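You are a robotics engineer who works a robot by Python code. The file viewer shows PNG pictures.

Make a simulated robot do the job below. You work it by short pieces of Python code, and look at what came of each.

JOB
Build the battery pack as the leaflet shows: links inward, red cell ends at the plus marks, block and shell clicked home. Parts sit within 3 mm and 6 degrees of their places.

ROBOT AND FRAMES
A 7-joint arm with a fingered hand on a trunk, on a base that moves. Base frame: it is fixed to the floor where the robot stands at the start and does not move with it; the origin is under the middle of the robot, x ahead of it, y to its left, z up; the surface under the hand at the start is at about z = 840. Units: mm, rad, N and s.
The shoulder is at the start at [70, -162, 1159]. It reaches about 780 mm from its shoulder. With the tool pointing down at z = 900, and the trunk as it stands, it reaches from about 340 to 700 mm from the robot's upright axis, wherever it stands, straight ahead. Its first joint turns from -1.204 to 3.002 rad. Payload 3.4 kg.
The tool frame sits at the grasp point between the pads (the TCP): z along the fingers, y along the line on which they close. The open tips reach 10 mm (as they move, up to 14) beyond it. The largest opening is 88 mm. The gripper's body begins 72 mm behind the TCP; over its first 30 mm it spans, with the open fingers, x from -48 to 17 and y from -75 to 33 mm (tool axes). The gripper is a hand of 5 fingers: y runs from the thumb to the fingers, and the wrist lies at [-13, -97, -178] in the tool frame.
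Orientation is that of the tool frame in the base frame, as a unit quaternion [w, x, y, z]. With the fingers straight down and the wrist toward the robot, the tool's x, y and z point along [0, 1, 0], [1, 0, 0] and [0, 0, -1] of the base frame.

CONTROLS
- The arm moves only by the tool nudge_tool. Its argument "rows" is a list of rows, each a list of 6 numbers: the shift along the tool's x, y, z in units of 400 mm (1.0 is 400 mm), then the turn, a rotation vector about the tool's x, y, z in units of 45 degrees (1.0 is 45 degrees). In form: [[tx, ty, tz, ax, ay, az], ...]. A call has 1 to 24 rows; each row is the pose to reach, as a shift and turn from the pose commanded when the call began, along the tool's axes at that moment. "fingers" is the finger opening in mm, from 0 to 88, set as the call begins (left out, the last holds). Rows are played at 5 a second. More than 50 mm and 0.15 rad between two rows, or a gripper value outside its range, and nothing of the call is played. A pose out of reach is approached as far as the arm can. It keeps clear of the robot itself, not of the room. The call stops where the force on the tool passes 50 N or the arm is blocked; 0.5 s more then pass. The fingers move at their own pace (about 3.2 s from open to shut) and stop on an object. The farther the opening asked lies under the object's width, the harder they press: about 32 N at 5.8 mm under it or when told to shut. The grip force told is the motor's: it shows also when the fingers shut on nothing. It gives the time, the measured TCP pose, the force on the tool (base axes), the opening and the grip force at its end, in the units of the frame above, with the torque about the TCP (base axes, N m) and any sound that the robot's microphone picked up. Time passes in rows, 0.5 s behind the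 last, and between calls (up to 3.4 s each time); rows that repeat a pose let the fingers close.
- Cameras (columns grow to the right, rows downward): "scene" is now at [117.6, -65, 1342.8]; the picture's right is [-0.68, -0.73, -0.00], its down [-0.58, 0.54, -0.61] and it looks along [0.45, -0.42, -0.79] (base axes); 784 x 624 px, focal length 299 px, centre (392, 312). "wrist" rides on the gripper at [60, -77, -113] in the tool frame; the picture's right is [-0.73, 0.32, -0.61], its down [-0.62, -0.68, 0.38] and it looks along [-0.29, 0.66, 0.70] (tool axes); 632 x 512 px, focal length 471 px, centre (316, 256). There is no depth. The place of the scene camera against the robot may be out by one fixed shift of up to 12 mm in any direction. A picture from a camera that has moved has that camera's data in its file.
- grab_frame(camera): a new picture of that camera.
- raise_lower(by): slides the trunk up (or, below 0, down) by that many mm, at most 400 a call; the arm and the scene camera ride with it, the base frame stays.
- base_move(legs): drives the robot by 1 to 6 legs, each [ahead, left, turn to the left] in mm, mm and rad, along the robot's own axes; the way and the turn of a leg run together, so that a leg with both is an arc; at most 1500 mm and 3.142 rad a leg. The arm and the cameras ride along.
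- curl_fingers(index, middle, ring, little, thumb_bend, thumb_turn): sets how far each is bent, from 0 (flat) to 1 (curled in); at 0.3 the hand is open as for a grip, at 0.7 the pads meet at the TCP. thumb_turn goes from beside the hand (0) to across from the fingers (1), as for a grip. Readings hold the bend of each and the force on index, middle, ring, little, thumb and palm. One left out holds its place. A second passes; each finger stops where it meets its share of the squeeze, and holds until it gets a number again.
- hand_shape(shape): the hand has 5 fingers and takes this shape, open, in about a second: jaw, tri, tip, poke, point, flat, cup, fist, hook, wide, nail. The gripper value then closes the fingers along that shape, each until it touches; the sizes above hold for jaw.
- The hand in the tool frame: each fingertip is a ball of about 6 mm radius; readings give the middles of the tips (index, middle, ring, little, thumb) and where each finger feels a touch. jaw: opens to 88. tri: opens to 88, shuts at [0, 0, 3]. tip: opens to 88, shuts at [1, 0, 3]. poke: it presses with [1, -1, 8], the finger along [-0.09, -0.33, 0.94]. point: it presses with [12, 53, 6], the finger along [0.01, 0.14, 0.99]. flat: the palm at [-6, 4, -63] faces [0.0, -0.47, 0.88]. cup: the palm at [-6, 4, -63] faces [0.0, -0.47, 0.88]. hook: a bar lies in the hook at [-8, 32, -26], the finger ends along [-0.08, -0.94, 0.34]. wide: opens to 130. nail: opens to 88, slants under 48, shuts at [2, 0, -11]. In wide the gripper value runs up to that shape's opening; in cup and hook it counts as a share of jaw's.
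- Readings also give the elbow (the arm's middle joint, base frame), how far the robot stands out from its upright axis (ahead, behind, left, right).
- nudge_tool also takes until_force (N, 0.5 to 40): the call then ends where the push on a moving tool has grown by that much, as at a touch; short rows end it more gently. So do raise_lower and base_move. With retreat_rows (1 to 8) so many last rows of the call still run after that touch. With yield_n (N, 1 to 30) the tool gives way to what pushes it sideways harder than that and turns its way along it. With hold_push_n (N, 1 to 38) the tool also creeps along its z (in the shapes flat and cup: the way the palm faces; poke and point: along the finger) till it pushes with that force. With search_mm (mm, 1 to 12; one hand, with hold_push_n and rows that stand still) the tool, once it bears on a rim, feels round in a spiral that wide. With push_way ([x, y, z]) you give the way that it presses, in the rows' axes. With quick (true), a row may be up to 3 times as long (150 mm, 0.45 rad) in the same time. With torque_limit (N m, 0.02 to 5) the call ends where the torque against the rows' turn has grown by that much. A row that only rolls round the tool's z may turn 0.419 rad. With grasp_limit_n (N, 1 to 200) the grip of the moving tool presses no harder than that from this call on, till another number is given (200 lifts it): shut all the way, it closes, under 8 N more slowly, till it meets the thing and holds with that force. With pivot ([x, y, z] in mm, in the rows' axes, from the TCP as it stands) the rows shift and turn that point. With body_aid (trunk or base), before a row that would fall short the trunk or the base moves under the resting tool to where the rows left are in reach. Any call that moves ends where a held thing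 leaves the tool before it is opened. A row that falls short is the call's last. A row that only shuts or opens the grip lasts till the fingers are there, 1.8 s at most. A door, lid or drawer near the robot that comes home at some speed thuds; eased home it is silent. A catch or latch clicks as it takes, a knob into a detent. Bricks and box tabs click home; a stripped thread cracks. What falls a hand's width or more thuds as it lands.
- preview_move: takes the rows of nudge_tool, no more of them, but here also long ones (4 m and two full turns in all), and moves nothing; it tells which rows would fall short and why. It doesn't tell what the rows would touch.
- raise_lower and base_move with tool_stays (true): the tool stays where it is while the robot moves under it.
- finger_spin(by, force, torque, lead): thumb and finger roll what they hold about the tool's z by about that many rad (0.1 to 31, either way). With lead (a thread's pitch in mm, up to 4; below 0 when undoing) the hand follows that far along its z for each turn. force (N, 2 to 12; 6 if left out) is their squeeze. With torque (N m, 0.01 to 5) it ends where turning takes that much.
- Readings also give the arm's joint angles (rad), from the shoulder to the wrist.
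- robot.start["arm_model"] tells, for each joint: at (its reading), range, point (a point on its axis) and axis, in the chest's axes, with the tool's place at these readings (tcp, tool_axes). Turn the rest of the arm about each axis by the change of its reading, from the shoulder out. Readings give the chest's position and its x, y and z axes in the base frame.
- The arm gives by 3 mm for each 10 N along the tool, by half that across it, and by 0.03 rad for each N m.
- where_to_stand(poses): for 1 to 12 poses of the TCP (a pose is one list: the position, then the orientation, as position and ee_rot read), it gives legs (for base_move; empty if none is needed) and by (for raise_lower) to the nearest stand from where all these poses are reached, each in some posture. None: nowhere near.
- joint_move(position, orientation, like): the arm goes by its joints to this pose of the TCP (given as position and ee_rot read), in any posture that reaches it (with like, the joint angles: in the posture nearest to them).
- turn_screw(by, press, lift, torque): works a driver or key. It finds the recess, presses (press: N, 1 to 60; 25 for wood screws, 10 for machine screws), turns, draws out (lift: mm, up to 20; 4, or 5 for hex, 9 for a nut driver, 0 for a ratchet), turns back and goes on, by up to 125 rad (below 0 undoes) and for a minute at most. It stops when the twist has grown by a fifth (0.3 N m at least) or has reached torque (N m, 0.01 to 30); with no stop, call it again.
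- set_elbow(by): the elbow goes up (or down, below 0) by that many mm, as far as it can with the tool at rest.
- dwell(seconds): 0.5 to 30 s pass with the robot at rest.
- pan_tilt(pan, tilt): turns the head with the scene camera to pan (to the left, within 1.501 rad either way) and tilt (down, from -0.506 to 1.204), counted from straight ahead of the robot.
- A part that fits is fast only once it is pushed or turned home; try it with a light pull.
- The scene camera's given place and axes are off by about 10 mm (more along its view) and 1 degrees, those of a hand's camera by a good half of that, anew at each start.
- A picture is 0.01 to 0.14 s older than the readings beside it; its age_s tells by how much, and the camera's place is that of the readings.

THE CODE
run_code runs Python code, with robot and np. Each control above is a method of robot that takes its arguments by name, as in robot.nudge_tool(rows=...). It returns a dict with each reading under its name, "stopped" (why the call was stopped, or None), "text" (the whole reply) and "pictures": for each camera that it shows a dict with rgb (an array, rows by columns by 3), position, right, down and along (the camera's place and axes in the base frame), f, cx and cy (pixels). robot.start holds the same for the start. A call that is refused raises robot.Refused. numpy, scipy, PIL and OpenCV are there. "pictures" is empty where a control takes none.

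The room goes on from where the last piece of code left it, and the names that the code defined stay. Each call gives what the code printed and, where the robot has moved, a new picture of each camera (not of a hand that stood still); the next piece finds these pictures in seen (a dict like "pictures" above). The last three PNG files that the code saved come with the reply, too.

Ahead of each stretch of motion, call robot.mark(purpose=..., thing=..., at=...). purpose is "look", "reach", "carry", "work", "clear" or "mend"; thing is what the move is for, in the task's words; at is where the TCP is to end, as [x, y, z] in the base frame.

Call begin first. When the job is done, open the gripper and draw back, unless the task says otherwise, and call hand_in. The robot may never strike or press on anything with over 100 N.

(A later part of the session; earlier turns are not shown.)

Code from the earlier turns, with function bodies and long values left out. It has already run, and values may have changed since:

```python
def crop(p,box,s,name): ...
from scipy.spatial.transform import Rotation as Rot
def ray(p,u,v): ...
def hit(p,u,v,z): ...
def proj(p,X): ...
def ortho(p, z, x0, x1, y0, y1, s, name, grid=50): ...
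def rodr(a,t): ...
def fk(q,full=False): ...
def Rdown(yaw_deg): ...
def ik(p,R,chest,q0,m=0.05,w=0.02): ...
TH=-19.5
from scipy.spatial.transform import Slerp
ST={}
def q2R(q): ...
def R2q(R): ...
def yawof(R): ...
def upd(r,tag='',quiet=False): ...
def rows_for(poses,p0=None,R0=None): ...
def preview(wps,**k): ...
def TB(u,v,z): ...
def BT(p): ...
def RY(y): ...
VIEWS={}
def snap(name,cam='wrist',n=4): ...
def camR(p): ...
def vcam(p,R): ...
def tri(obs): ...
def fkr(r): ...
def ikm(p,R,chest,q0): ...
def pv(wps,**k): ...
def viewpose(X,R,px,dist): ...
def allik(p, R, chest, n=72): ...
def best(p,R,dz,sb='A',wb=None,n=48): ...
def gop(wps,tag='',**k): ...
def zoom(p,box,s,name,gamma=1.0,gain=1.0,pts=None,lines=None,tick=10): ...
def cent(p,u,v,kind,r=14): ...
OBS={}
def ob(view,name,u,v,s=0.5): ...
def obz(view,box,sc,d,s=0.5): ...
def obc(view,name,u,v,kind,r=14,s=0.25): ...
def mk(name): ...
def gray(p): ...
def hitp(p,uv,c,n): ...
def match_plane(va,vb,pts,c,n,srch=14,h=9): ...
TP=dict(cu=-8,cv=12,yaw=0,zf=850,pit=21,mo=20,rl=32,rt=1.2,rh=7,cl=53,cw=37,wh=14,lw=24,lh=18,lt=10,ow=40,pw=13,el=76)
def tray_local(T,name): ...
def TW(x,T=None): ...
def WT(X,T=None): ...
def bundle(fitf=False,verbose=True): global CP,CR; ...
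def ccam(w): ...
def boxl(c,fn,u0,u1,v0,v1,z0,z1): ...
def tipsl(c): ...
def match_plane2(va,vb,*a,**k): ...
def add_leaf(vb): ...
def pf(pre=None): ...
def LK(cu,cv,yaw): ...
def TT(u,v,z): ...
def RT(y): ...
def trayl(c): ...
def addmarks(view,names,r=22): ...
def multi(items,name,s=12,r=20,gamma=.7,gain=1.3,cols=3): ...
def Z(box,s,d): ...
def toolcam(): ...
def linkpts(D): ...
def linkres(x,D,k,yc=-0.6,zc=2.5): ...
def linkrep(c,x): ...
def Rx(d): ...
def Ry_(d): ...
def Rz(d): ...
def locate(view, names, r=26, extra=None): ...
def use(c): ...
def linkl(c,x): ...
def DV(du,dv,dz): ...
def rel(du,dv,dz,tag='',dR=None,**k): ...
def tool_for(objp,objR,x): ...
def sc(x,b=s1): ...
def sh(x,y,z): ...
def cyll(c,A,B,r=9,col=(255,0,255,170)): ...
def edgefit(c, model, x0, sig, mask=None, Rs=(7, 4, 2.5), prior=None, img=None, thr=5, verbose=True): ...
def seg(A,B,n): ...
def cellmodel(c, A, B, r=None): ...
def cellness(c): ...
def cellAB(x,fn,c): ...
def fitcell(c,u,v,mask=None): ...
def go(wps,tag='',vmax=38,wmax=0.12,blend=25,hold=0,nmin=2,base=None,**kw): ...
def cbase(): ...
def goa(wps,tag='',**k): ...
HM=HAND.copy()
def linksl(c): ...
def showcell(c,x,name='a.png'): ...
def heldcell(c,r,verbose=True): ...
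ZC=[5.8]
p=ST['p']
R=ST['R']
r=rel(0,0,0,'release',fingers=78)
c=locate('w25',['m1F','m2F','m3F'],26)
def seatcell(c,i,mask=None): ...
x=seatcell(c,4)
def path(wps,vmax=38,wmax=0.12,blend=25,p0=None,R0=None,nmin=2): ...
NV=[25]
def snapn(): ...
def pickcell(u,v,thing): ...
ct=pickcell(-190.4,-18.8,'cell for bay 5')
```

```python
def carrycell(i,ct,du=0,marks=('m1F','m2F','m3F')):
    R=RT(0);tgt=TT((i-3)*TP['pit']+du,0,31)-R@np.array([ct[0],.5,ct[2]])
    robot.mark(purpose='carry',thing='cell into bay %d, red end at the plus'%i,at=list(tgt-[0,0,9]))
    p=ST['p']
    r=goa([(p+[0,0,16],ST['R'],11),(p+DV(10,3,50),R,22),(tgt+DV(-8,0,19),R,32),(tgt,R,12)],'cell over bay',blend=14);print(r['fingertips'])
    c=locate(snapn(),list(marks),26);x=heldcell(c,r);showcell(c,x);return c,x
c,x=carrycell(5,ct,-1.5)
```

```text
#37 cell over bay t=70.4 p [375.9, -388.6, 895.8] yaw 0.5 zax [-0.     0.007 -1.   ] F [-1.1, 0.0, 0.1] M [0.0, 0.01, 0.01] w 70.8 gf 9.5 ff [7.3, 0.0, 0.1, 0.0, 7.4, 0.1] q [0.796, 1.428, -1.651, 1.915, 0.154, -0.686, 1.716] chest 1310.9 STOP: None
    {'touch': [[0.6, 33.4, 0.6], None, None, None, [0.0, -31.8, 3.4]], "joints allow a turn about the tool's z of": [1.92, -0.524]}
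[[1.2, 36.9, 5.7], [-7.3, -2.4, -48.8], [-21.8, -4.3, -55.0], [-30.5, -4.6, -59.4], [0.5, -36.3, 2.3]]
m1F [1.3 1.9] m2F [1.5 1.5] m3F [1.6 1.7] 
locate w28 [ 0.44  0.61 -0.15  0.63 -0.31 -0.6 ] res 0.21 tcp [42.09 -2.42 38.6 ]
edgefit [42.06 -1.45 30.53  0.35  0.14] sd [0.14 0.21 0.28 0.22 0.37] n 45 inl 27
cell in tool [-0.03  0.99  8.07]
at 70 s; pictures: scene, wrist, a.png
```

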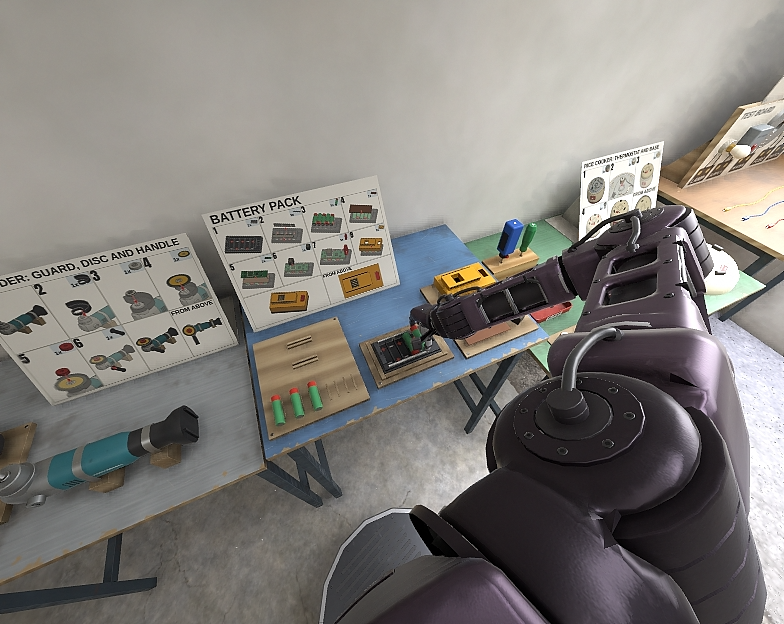

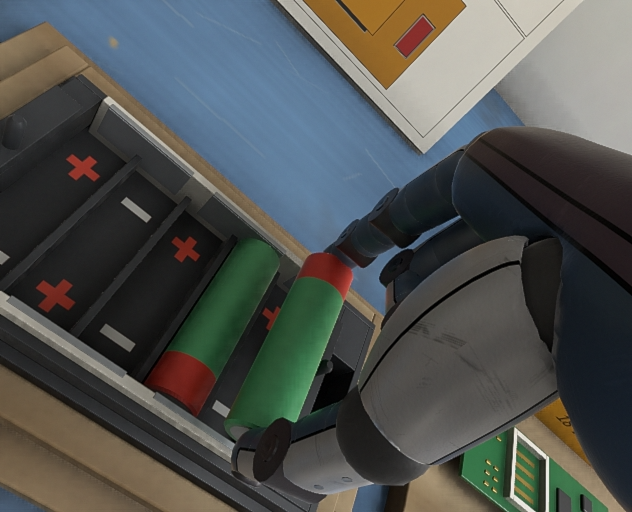

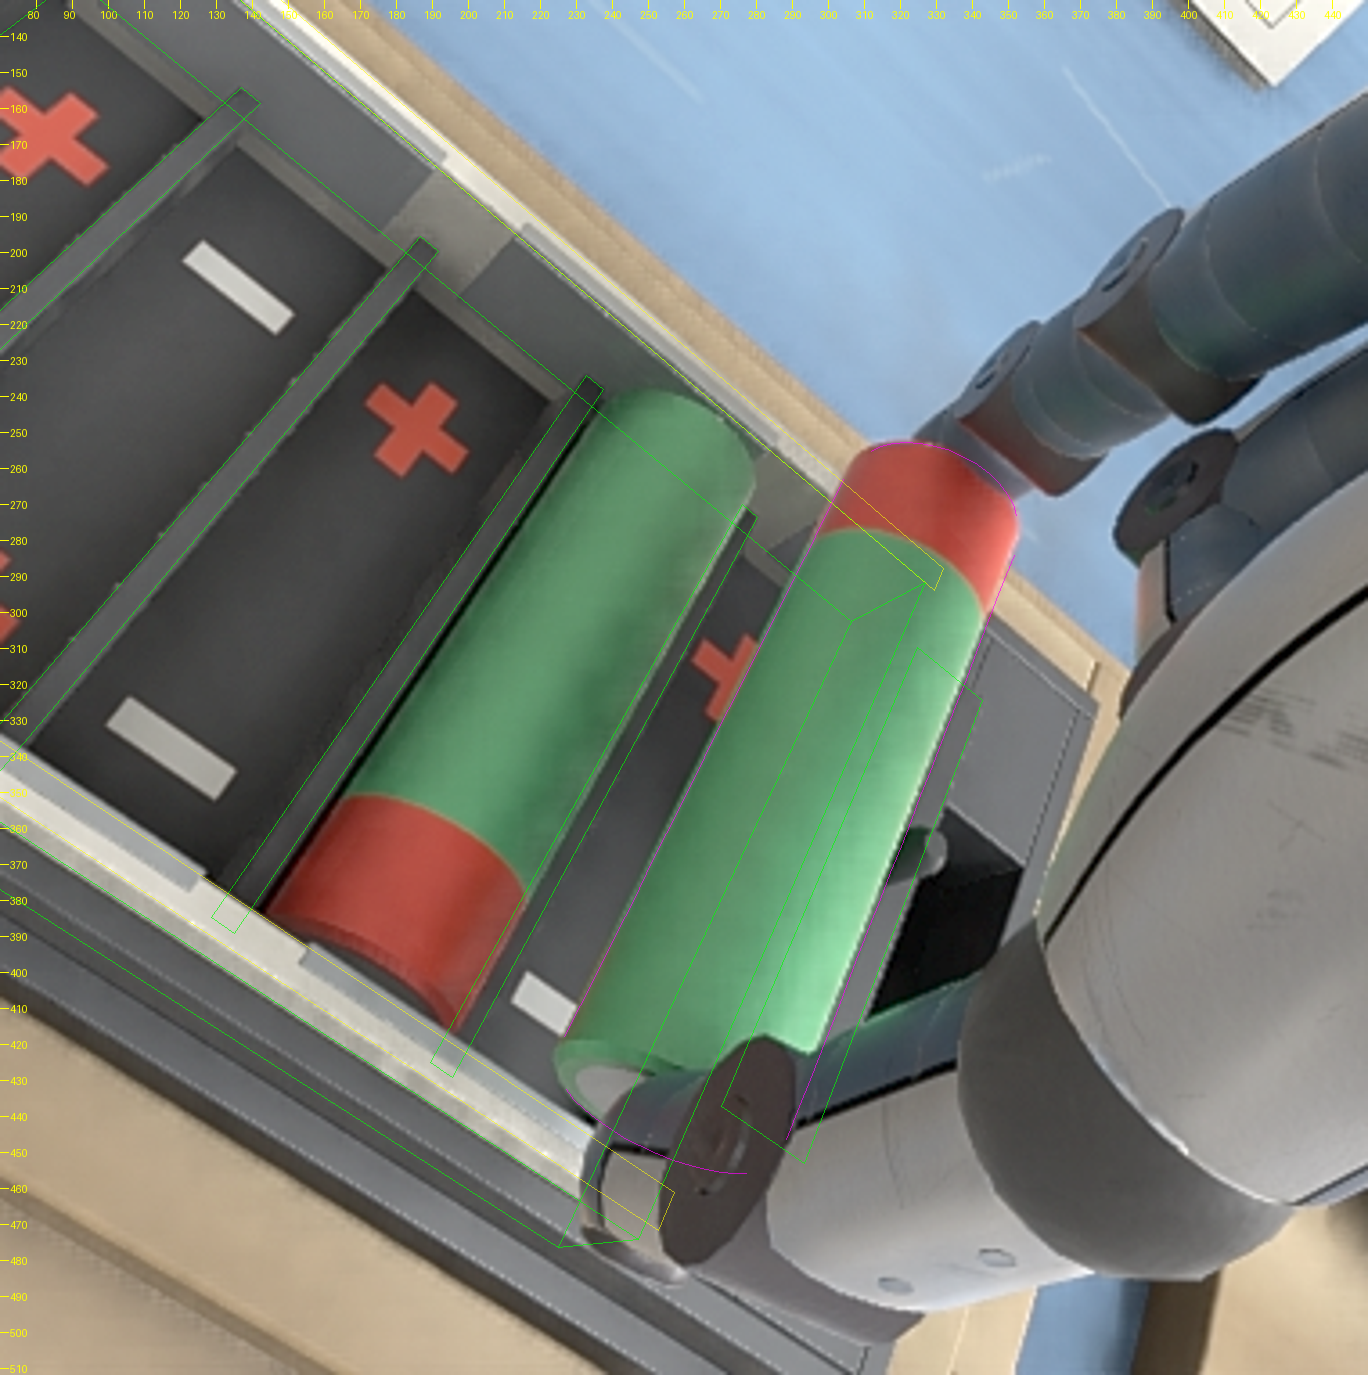

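```python
def lowercell(i,c,x,du=0,marks=('m1F','m2F','m3F'),g=.6):
    r=ST['r'];zt=17.9+6+max(r['fingertips'][0][2],r['fingertips'][4][2]);dz=WT(c['tp'])[2]-zt
    e=np.array([(i-3)*TP['pit']+du-x[0],-x[1]])*g
    p=ST['p'];R=ST['R']
    r=go([(p+DV(*e,-2),R),(p+DV(*e,-dz),R)],'in',vmax=2.2,blend=0,until_force=2);print(r['fingertips'])
    c=locate(snapn(),list(marks),26);x=heldcell(c,r);showcell(c,x);return c,x
c,x=lowercell(5,c,x,-0.5)
```

```text
#38 in t=72.1 p [376.4, -387.5, 886.6] yaw 0.4 zax [-0.     0.007 -1.   ] F [0.4, 1.0, -0.5] M [-0.02, 0.0, 0.03] w 70.8 gf 9.6 ff [7.5, 0.1, 0.1, 0.1, 7.4, 0.0] q [0.78, 1.403, -1.651, 1.881, 0.134, -0.677, 1.735] chest 1310.9 STOP: None
    {'touch': [[0.5, 33.7, 0.7], None, None, None, [0.4, -31.6, 2.8]], "joints allow a turn about the tool's z of": [1.92, -5.76]}
[[1.2, 36.9, 5.7], [-7.3, -2.4, -48.8], [-21.8, -4.3, -55.0], [-30.5, -4.6, -59.4], [0.5, -36.3, 2.3]]
m1F [-1.4  1.4] m2F [-0.8  1.3] m3F [-0.4  1.8] 
locate w29 [ 0.77 -0.1  -0.22 -0.09 -0.24 -1.06] res 0.25 tcp [41.48 -0.66 29.74]
edgefit [41.61  0.37 21.61  0.59  0.19] sd [0.14 0.18 0.28 0.22 0.36] n 36 inl 24
cell in tool [-0.18  1.05  8.12]
at 72 s; pictures: scene, wrist, a.png
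```

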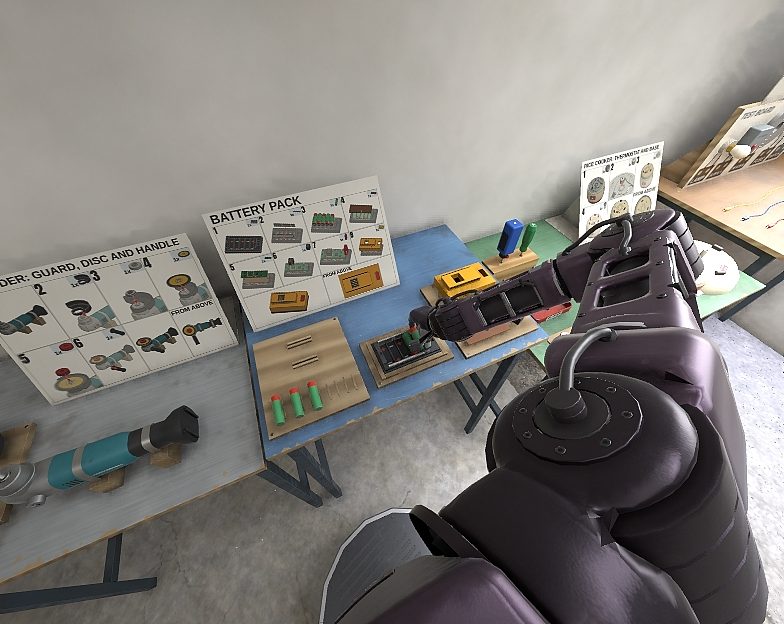

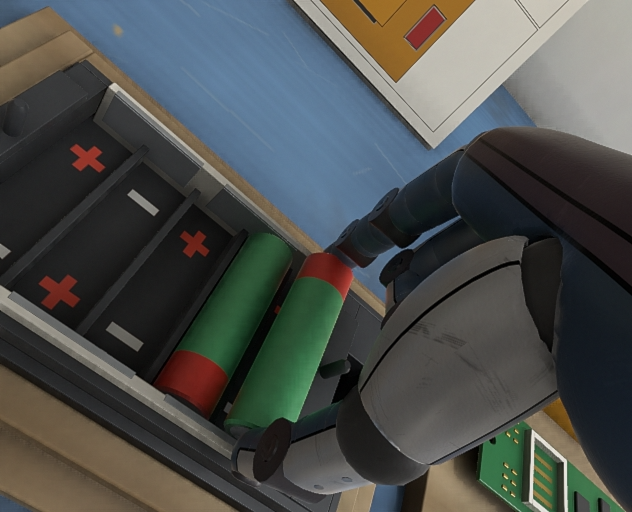

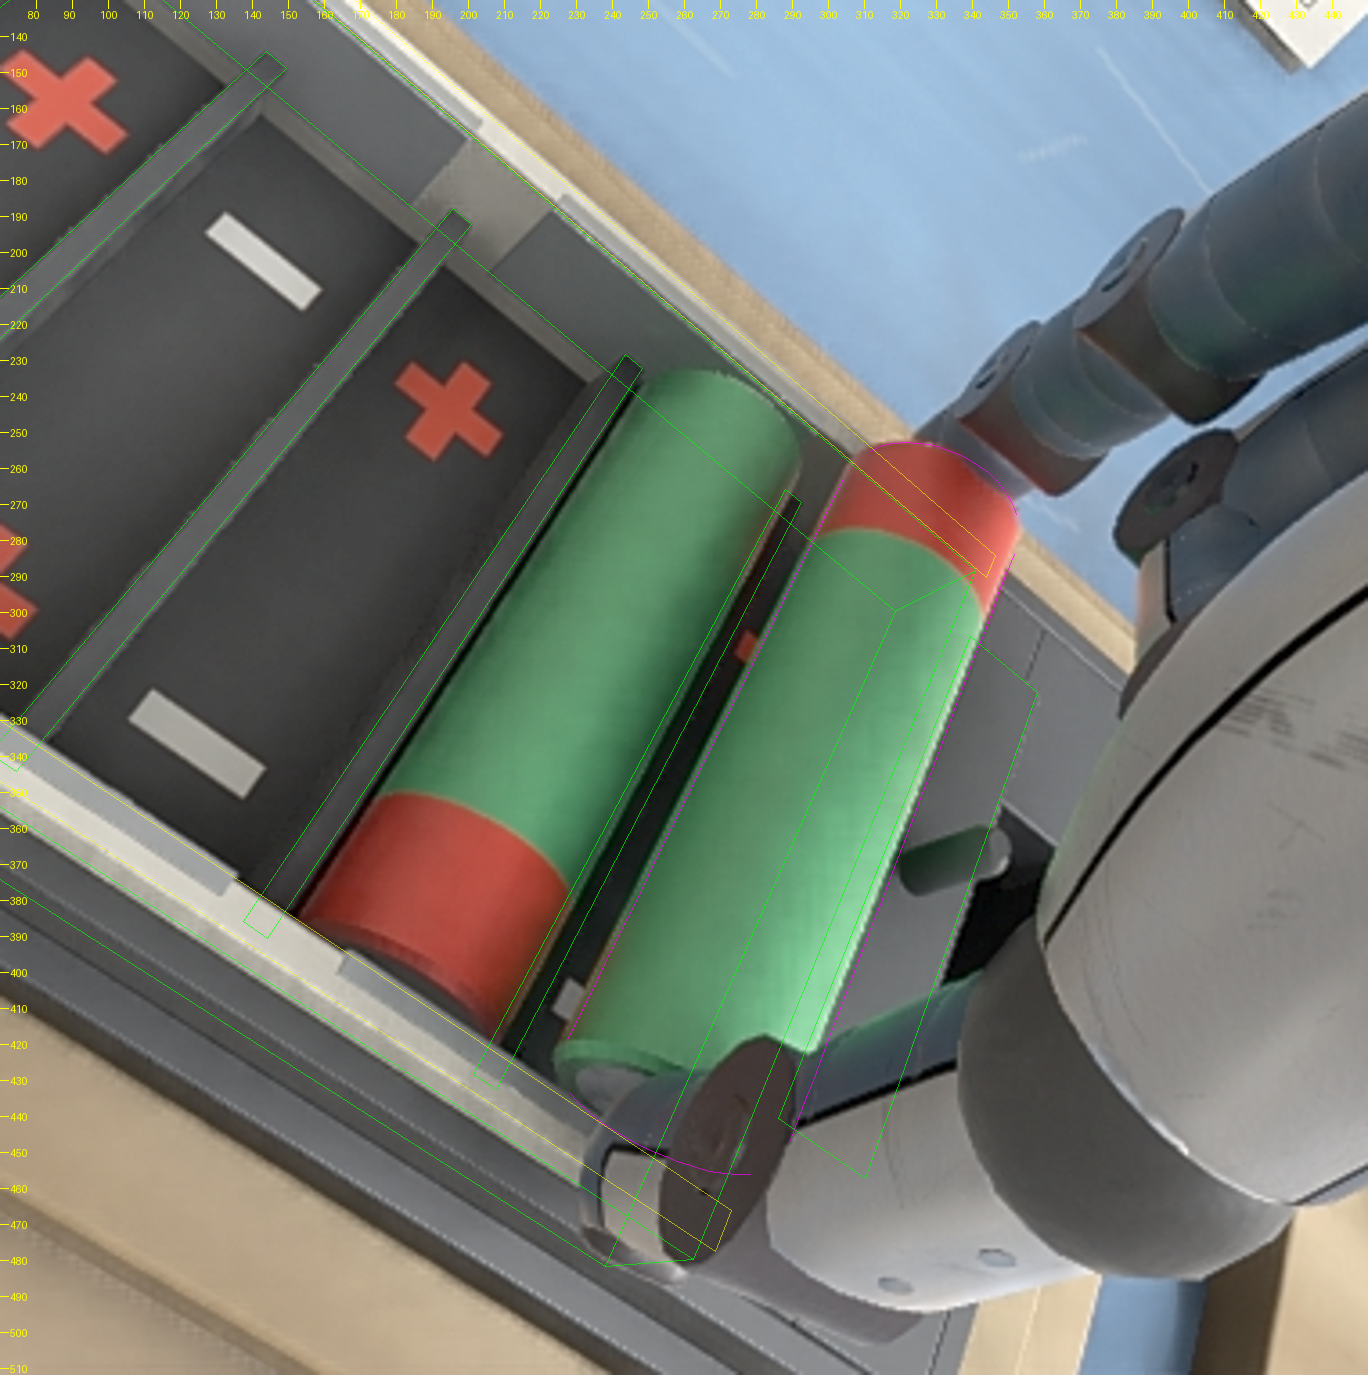

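```python
def dropcell(i,x,marks=('m1F','m2F','m3F')):
    robot.mark(purpose='clear',thing='cell in bay %d'%i,at=list(ST['p']))
    e=(i-3)*TP['pit']-x[0]
    r=rel(e*.5 if abs(e)>1 else 0,0,0,'release',fingers=81,hold=1)
    c=locate(snapn(),list(marks),26);x=seatcell(c,i);showcell(c,np.array([(i-3)*TP['pit'],0,9.2,0,0]),'b.png');return c
c=dropcell(5,x)
```

```text
#39 release t=73.9 p [376.9, -389.0, 884.0] yaw 0.4 zax [-0.     0.007 -1.   ] F [0.6, -0.4, 1.3] M [-0.02, 0.01, 0.0] w 78.4 gf 0.1 ff [0.0, 0.0, 0.0, 0.1, 0.1, 0.1] q [0.78, 1.403, -1.651, 1.878, 0.134, -0.672, 1.735] chest 1310.9 STOP: None
    {"joints allow a turn about the tool's z of": [1.92, -5.76]}
m1F [-1.2  2.1] m2F [-1.   1.6] m3F [-1.   1.8] 
locate w30 [ 0.47 -0.04  0.4   0.63 -0.62 -0.76] res 0.21 tcp [42.48  0.13 28.77]
edgefit [42.8  -0.23  7.56 -0.17  2.78] sd [0.26 0.48 0.71 0.5  1.45] n 44 inl 31
at 74 s; pictures: scene, wrist, b.png
```

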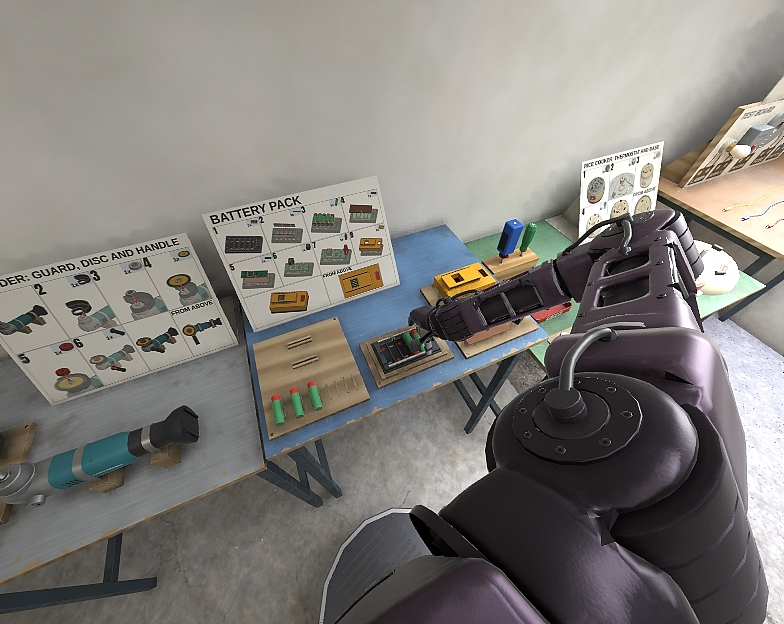

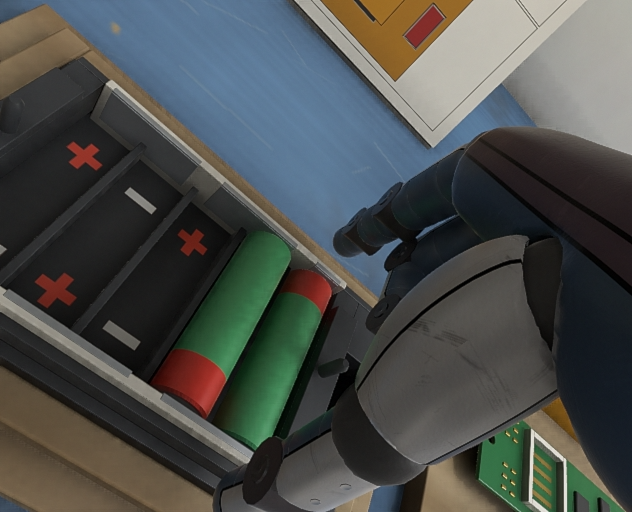

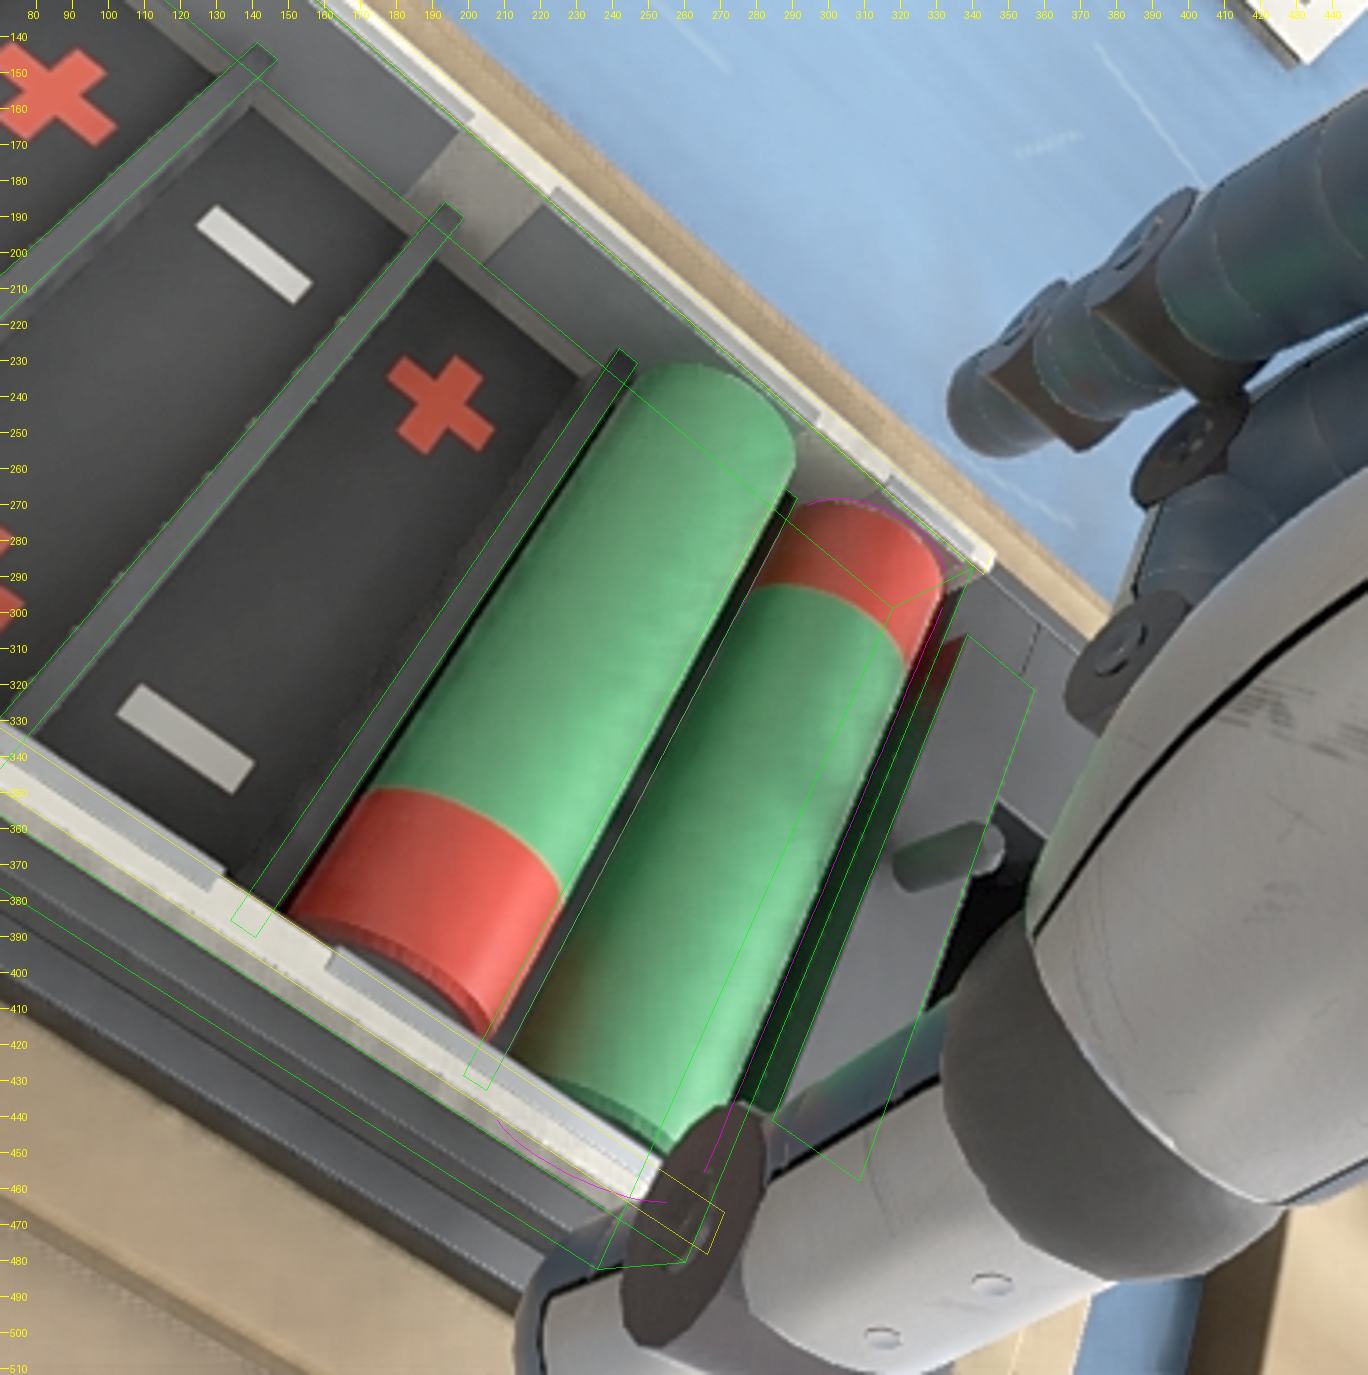

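```python
def pickcell(u,v,thing,R=None,zg=867.5):
    tgt=TB(u,v-0.4,zg);R=RY(0.3) if R is None else R
    robot.mark(purpose='reach',thing=thing,at=list(tgt))
    r=goa([(ST['p']+[0,0,28],ST['R'],18),(tgt+[0,0,42],R,36),(tgt,R,14)],'to cell',blend=15,fingers=81)
    return gripcell(u,v,zg)
def gripcell(u,v,zg=867.5):
    r=ST['r'];c=ccam(VIEWS[snapn()]);x=fitcell(c,u,v,HM);e=np.array([x[0],x[1],zg])-BT(c['tp']+c['tR']@[0,.5,0]);print('err',e.round(1),r['fingertips'])
    assert max(r['finger forces'])<1 and abs(e).max()<5
    if abs(e[0])>2.3 or abs(e[2])>1.5 or abs(e[1])>2.5: rel(*(e*.55),'centre')
    r=rel(0,0,0,'grip',fingers=0,grasp_limit_n=10);print(r['fingertips'])
    c=ccam(VIEWS[snapn()]);x=fitcell(c,x[0],x[1],HM);ct=c['tR'].T@(TB(*x[:3])-c['tp']);print('cell in tool',ct.round(2));ZC[0]=ct[2]
    zoom(c,(120,200,450,512),2.5,'b.png',0.8,1.1,lines=cellmodel(c,*cellAB(x,TB,c))+tipsl(c))
    assert r['finger forces'][0]>5 and r['finger forces'][4]>5 and r['grip_width']>55 and abs(ct[0])<3.5 and ct[2]<9.5
    return ct
ct=pickcell(-229.6,-18.4,'cell for bay 3')
c,x=carrycell(3,ct)
```

```text
#40 to cell t=77.2 p [437.1, -123.8, 867.7] yaw 0.4 zax [-0.001  0.002 -1.   ] F [-0.1, 0.8, 0.4] M [0.0, 0.0, -0.02] w 78.4 gf 0.1 ff [0.0, 0.1, 0.1, 0.0, 0.0, 0.0] q [1.054, 0.649, -1.916, 1.878, 0.271, -1.344, 2.011] chest 1310.7 STOP: None
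    {"joints allow a turn about the tool's z of": [1.047, -6.283]}
edgefit [-228.54  -16.62  860.76    0.19] sd [0.13 0.45 0.28 0.15] n 41 inl 31
err [1.4 0.5 0.2] [[-0.2, 45.7, 2.6], [-7.3, -3.4, -40.9], [-21.6, -5.5, -47.3], [-30.4, -7.3, -52.6], [0.7, -46.4, 1.5]]
#41 grip t=78.7 p [437.3, -123.9, 868.1] yaw 0.4 zax [-0.001  0.002 -1.   ] F [0.2, 0.0, 0.6] M [0.0, -0.01, -0.02] w 62.7 gf 9.9 ff [9.7, 0.0, 0.0, 0.1, 9.6, 0.0] q [1.056, 0.651, -1.915, 1.878, 0.272, -1.344, 2.011] chest 1310.7 STOP: None
    {'mean force': [0.07, 0.09, 0.33], 'touch': [[1.2, 33.8, 4.2], None, None, None, [0.2, -30.8, 3.8]], "joints allow a turn about the tool's z of": [1.047, -6.283]}
[[0.7, 37.3, 4.0], [-7.0, -3.6, -44.2], [-21.4, -6.3, -51.3], [-30.2, -7.1, -55.0], [0.1, -35.4, 3.4]]
edgefit [-228.85  -15.41  860.74    0.58] sd [0.13 0.46 0.27 0.15] n 41 inl 31
cell in tool [-1.08  1.93  6.99]
#42 cell over bay t=81.7 p [392.2, -348.2, 893.6] yaw -0.1 zax [ 0.006 -0.001 -1.   ] F [-0.3, 0.1, -0.2] M [0.01, 0.01, 0.01] w 62.7 gf 9.9 ff [9.5, 0.1, 0.0, 0.0, 9.5, 0.1] q [1.147, 1.312, -2.03, 1.965, 0.134, -0.831, 1.85] chest 1309.2 STOP: None
    {'touch': [[0.7, 34.5, 3.6], None, None, None, [0.1, -30.7, 2.9]], "joints allow a turn about the tool's z of": [1.745, -5.934]}
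[[0.7, 37.3, 4.0], [-7.4, -2.5, -48.8], [-21.4, -4.0, -55.8], [-31.6, -5.2, -58.3], [0.1, -35.4, 3.4]]
m1F [-0.7  0.8] m2F [-0.6  0.2] m3F [-2.1 -0.7] 
locate w33 [-0.42  0.15  1.14  0.14 -0.02 -0.93] res 0.88 tcp [-1.08 -0.39 38.86]
edgefit [-0.24  1.3  31.43 -0.89 -0.11] sd [0.14 0.23 0.32 0.21 0.39] n 32 inl 26
cell in tool [-0.82  1.66  7.44]
at 82 s; pictures: scene, wrist, b.png, a.png
```

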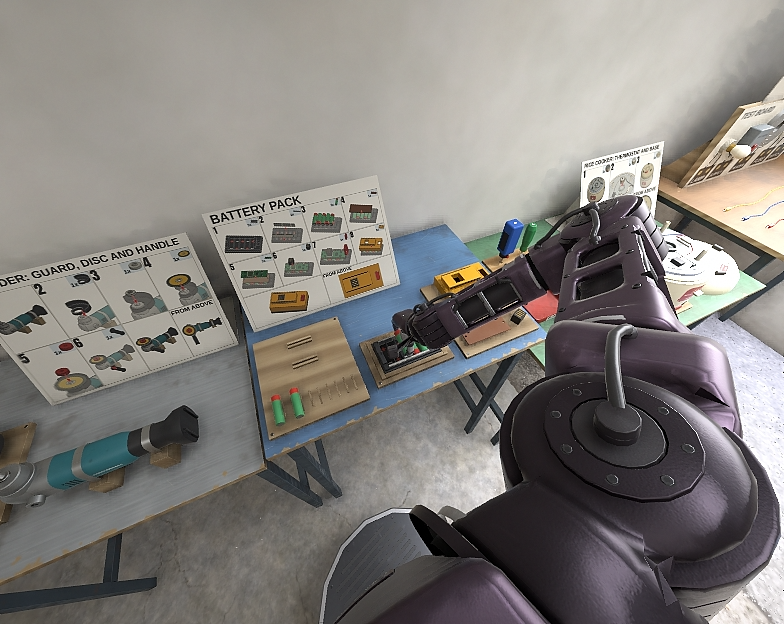

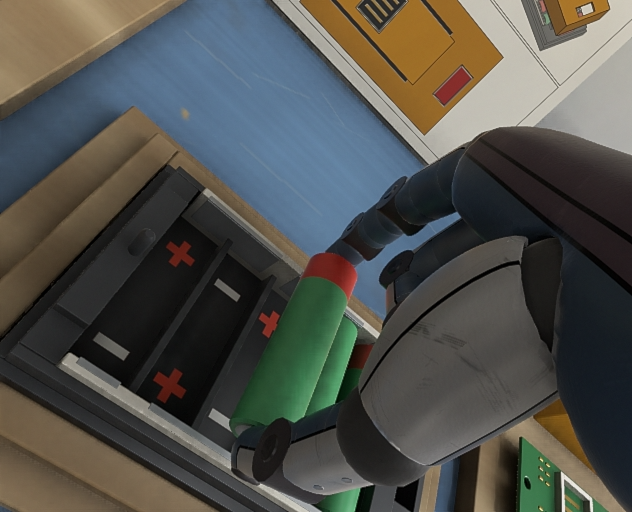

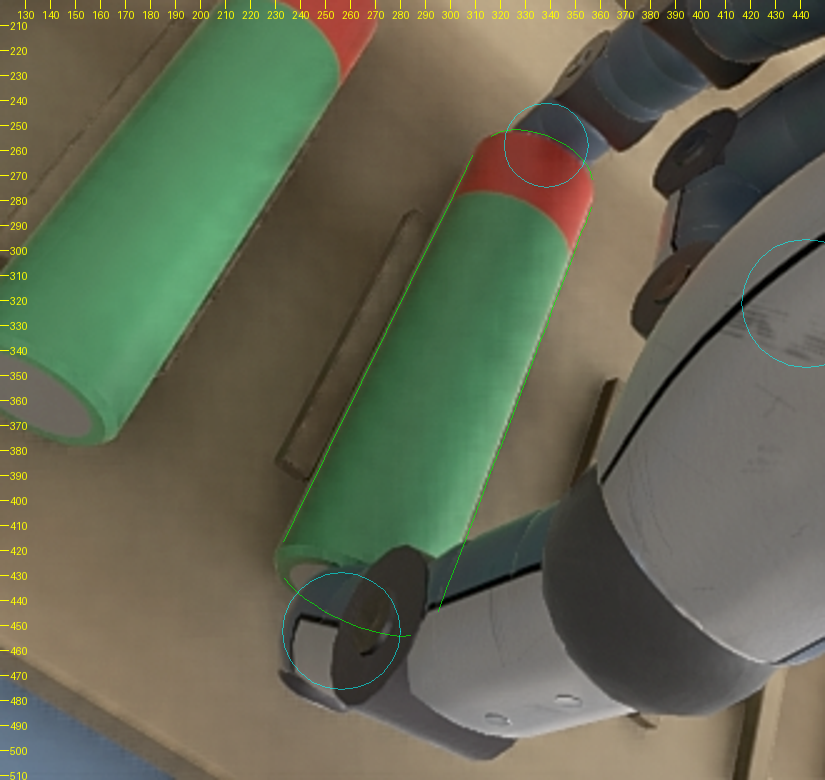

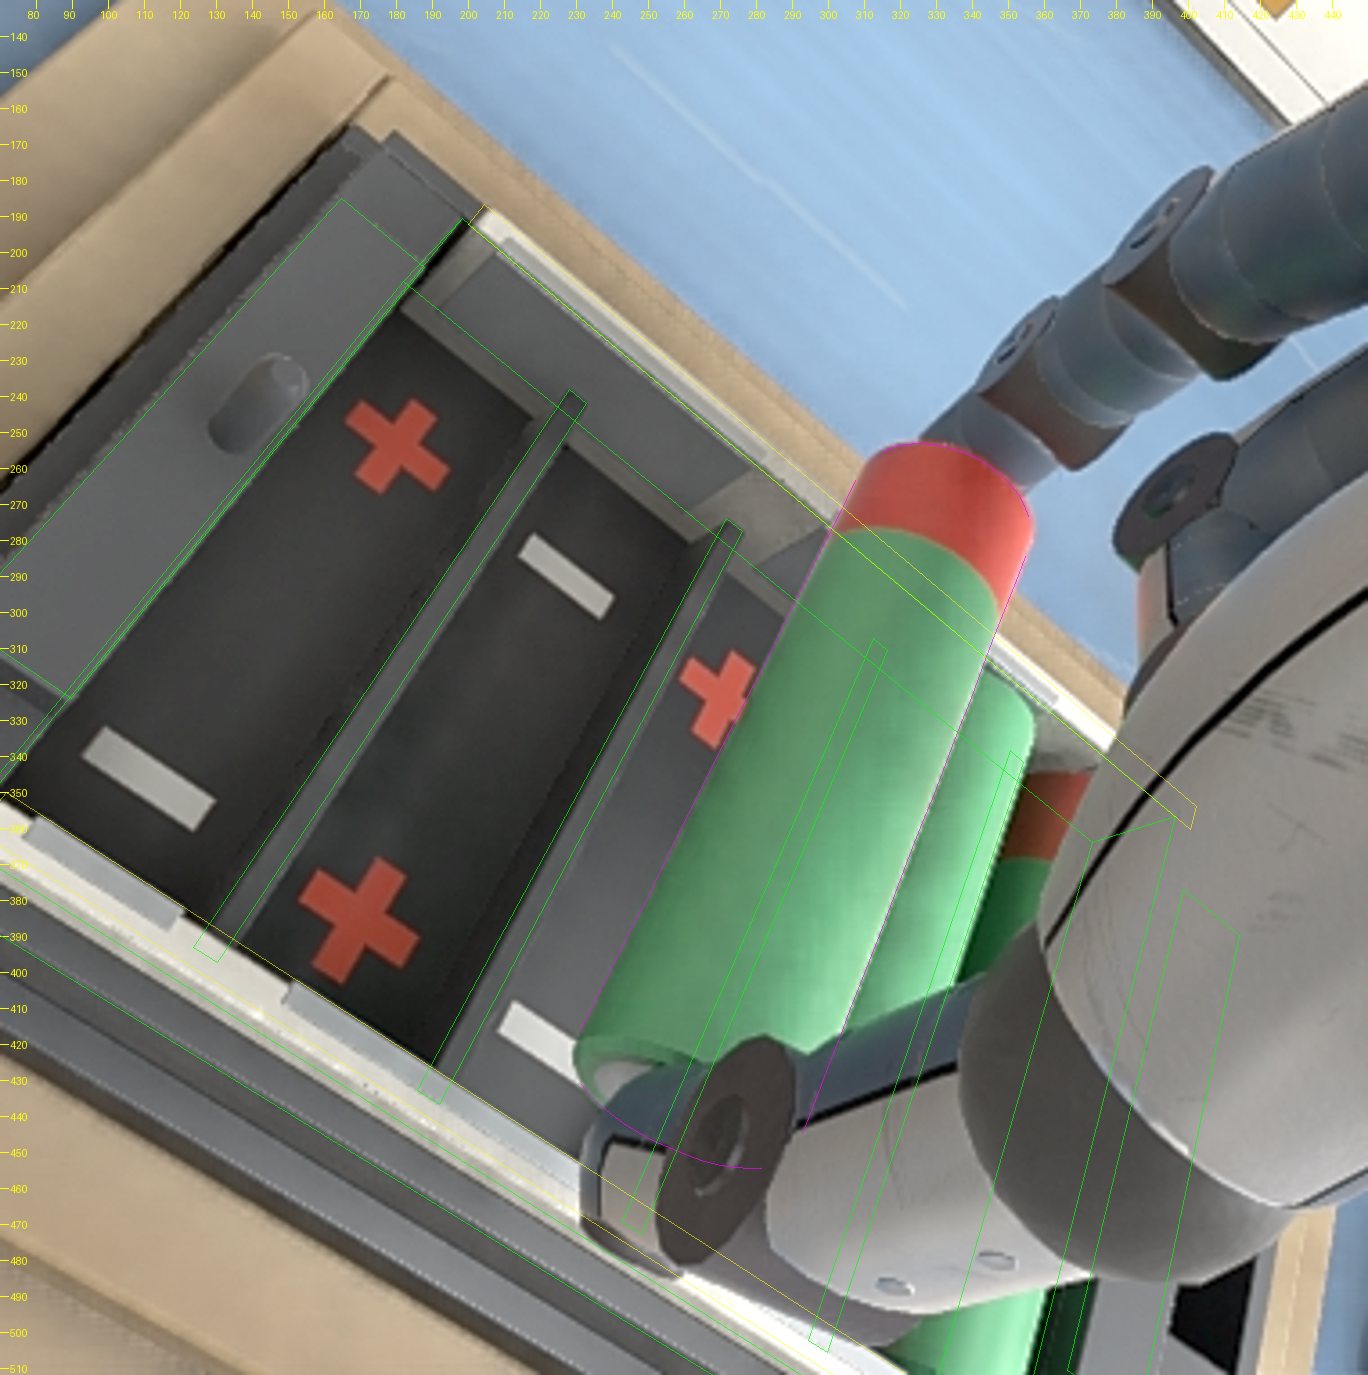

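```python
M=('m1F','m2F','m1N','m2N');del OBS['w33']['m3F']
c=locate('w33',list(M));x=heldcell(c,ST['r'])
c,x=lowercell(3,c,x,0,M,g=.95)
if x[2]<24 and abs(x[1])<1.2 and abs(x[0])<2: c=dropcell(3,x,M)
```

```text
m1F [-0.7  0.8] m2F [-0.6  0.2] m1N [-0.4  1.2] m2N [-0.6  1. ] 
locate w33 [ 0.23 -0.06  0.13  0.11  0.1  -2.03] res 0.37 tcp [-1.09  0.29 37.85]
edgefit [-0.25  1.99 30.42 -0.95 -0.11] sd [0.14 0.23 0.32 0.21 0.39] n 32 inl 26
cell in tool [-0.82  1.66  7.44]
#43 in t=83.6 p [389.7, -346.9, 883.1] yaw -0.2 zax [ 0.007 -0.003 -1.   ] F [0.3, -0.8, 0.2] M [-0.03, 0.01, 0.01] w 62.7 gf 10.7 ff [9.5, 0.0, 0.1, 0.1, 9.8, 0.0] q [1.114, 1.293, -2.026, 1.943, 0.098, -0.826, 1.888] chest 1309.2 STOP: None
    {'touch': [[1.1, 33.9, 3.9], None, None, None, [0.3, -31.9, 2.9]], "joints allow a turn about the tool's z of": [1.745, -5.76]}
[[0.7, 37.3, 4.0], [-7.4, -2.5, -48.8], [-21.4, -4.0, -55.8], [-31.6, -5.2, -58.3], [0.1, -35.4, 3.4]]
m1F [-2.3  0.2] m2F [-1.9 -0.2] m1N [-2.2  0. ] m2N [-2.1 -0.1] 
locate w34 [-0.06 -0.49  0.49  0.17 -0.65 -1.29] res 0.22 tcp [-0.56 -2.18 27.33]
edgefit [-0.02 -0.44 20.47 -1.27 -0.01] sd [0.15 0.23 0.35 0.22 0.39] n 32 inl 19
cell in tool [-0.52  1.7   6.87]
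#44 release t=85.1 p [389.6, -346.9, 883.1] yaw -0.2 zax [ 0.007 -0.003 -1.   ] F [0.3, 0.1, -1.2] M [0.02, 0.02, -0.01] w 80.2 gf 0.1 ff [0.1, 0.0, 0.0, 0.1, 0.1, 0.0] q [1.114, 1.293, -2.026, 1.943, 0.099, -0.826, 1.887] chest 1309.2 STOP: None
    {'mean force': [0.08, 0.03, -0.13], "joints allow a turn about the tool's z of": [1.745, -5.76]}
m1F [-1.9  0.5] m2F [-1.7 -0. ] m1N [-1.8  0.4] m2N [-1.7  0.5] 
locate w35 [ 0.06 -0.39  0.38  0.06 -0.69 -1.54] res 0.23 tcp [-0.66 -2.2  27.26]
edgefit [ 0.16 -1.05  8.98 -0.31 -0.88] sd [0.2  0.43 0.45 0.43 0.99] n 54 inl 51
at 85 s; pictures: scene, wrist, a.png, b.png
```

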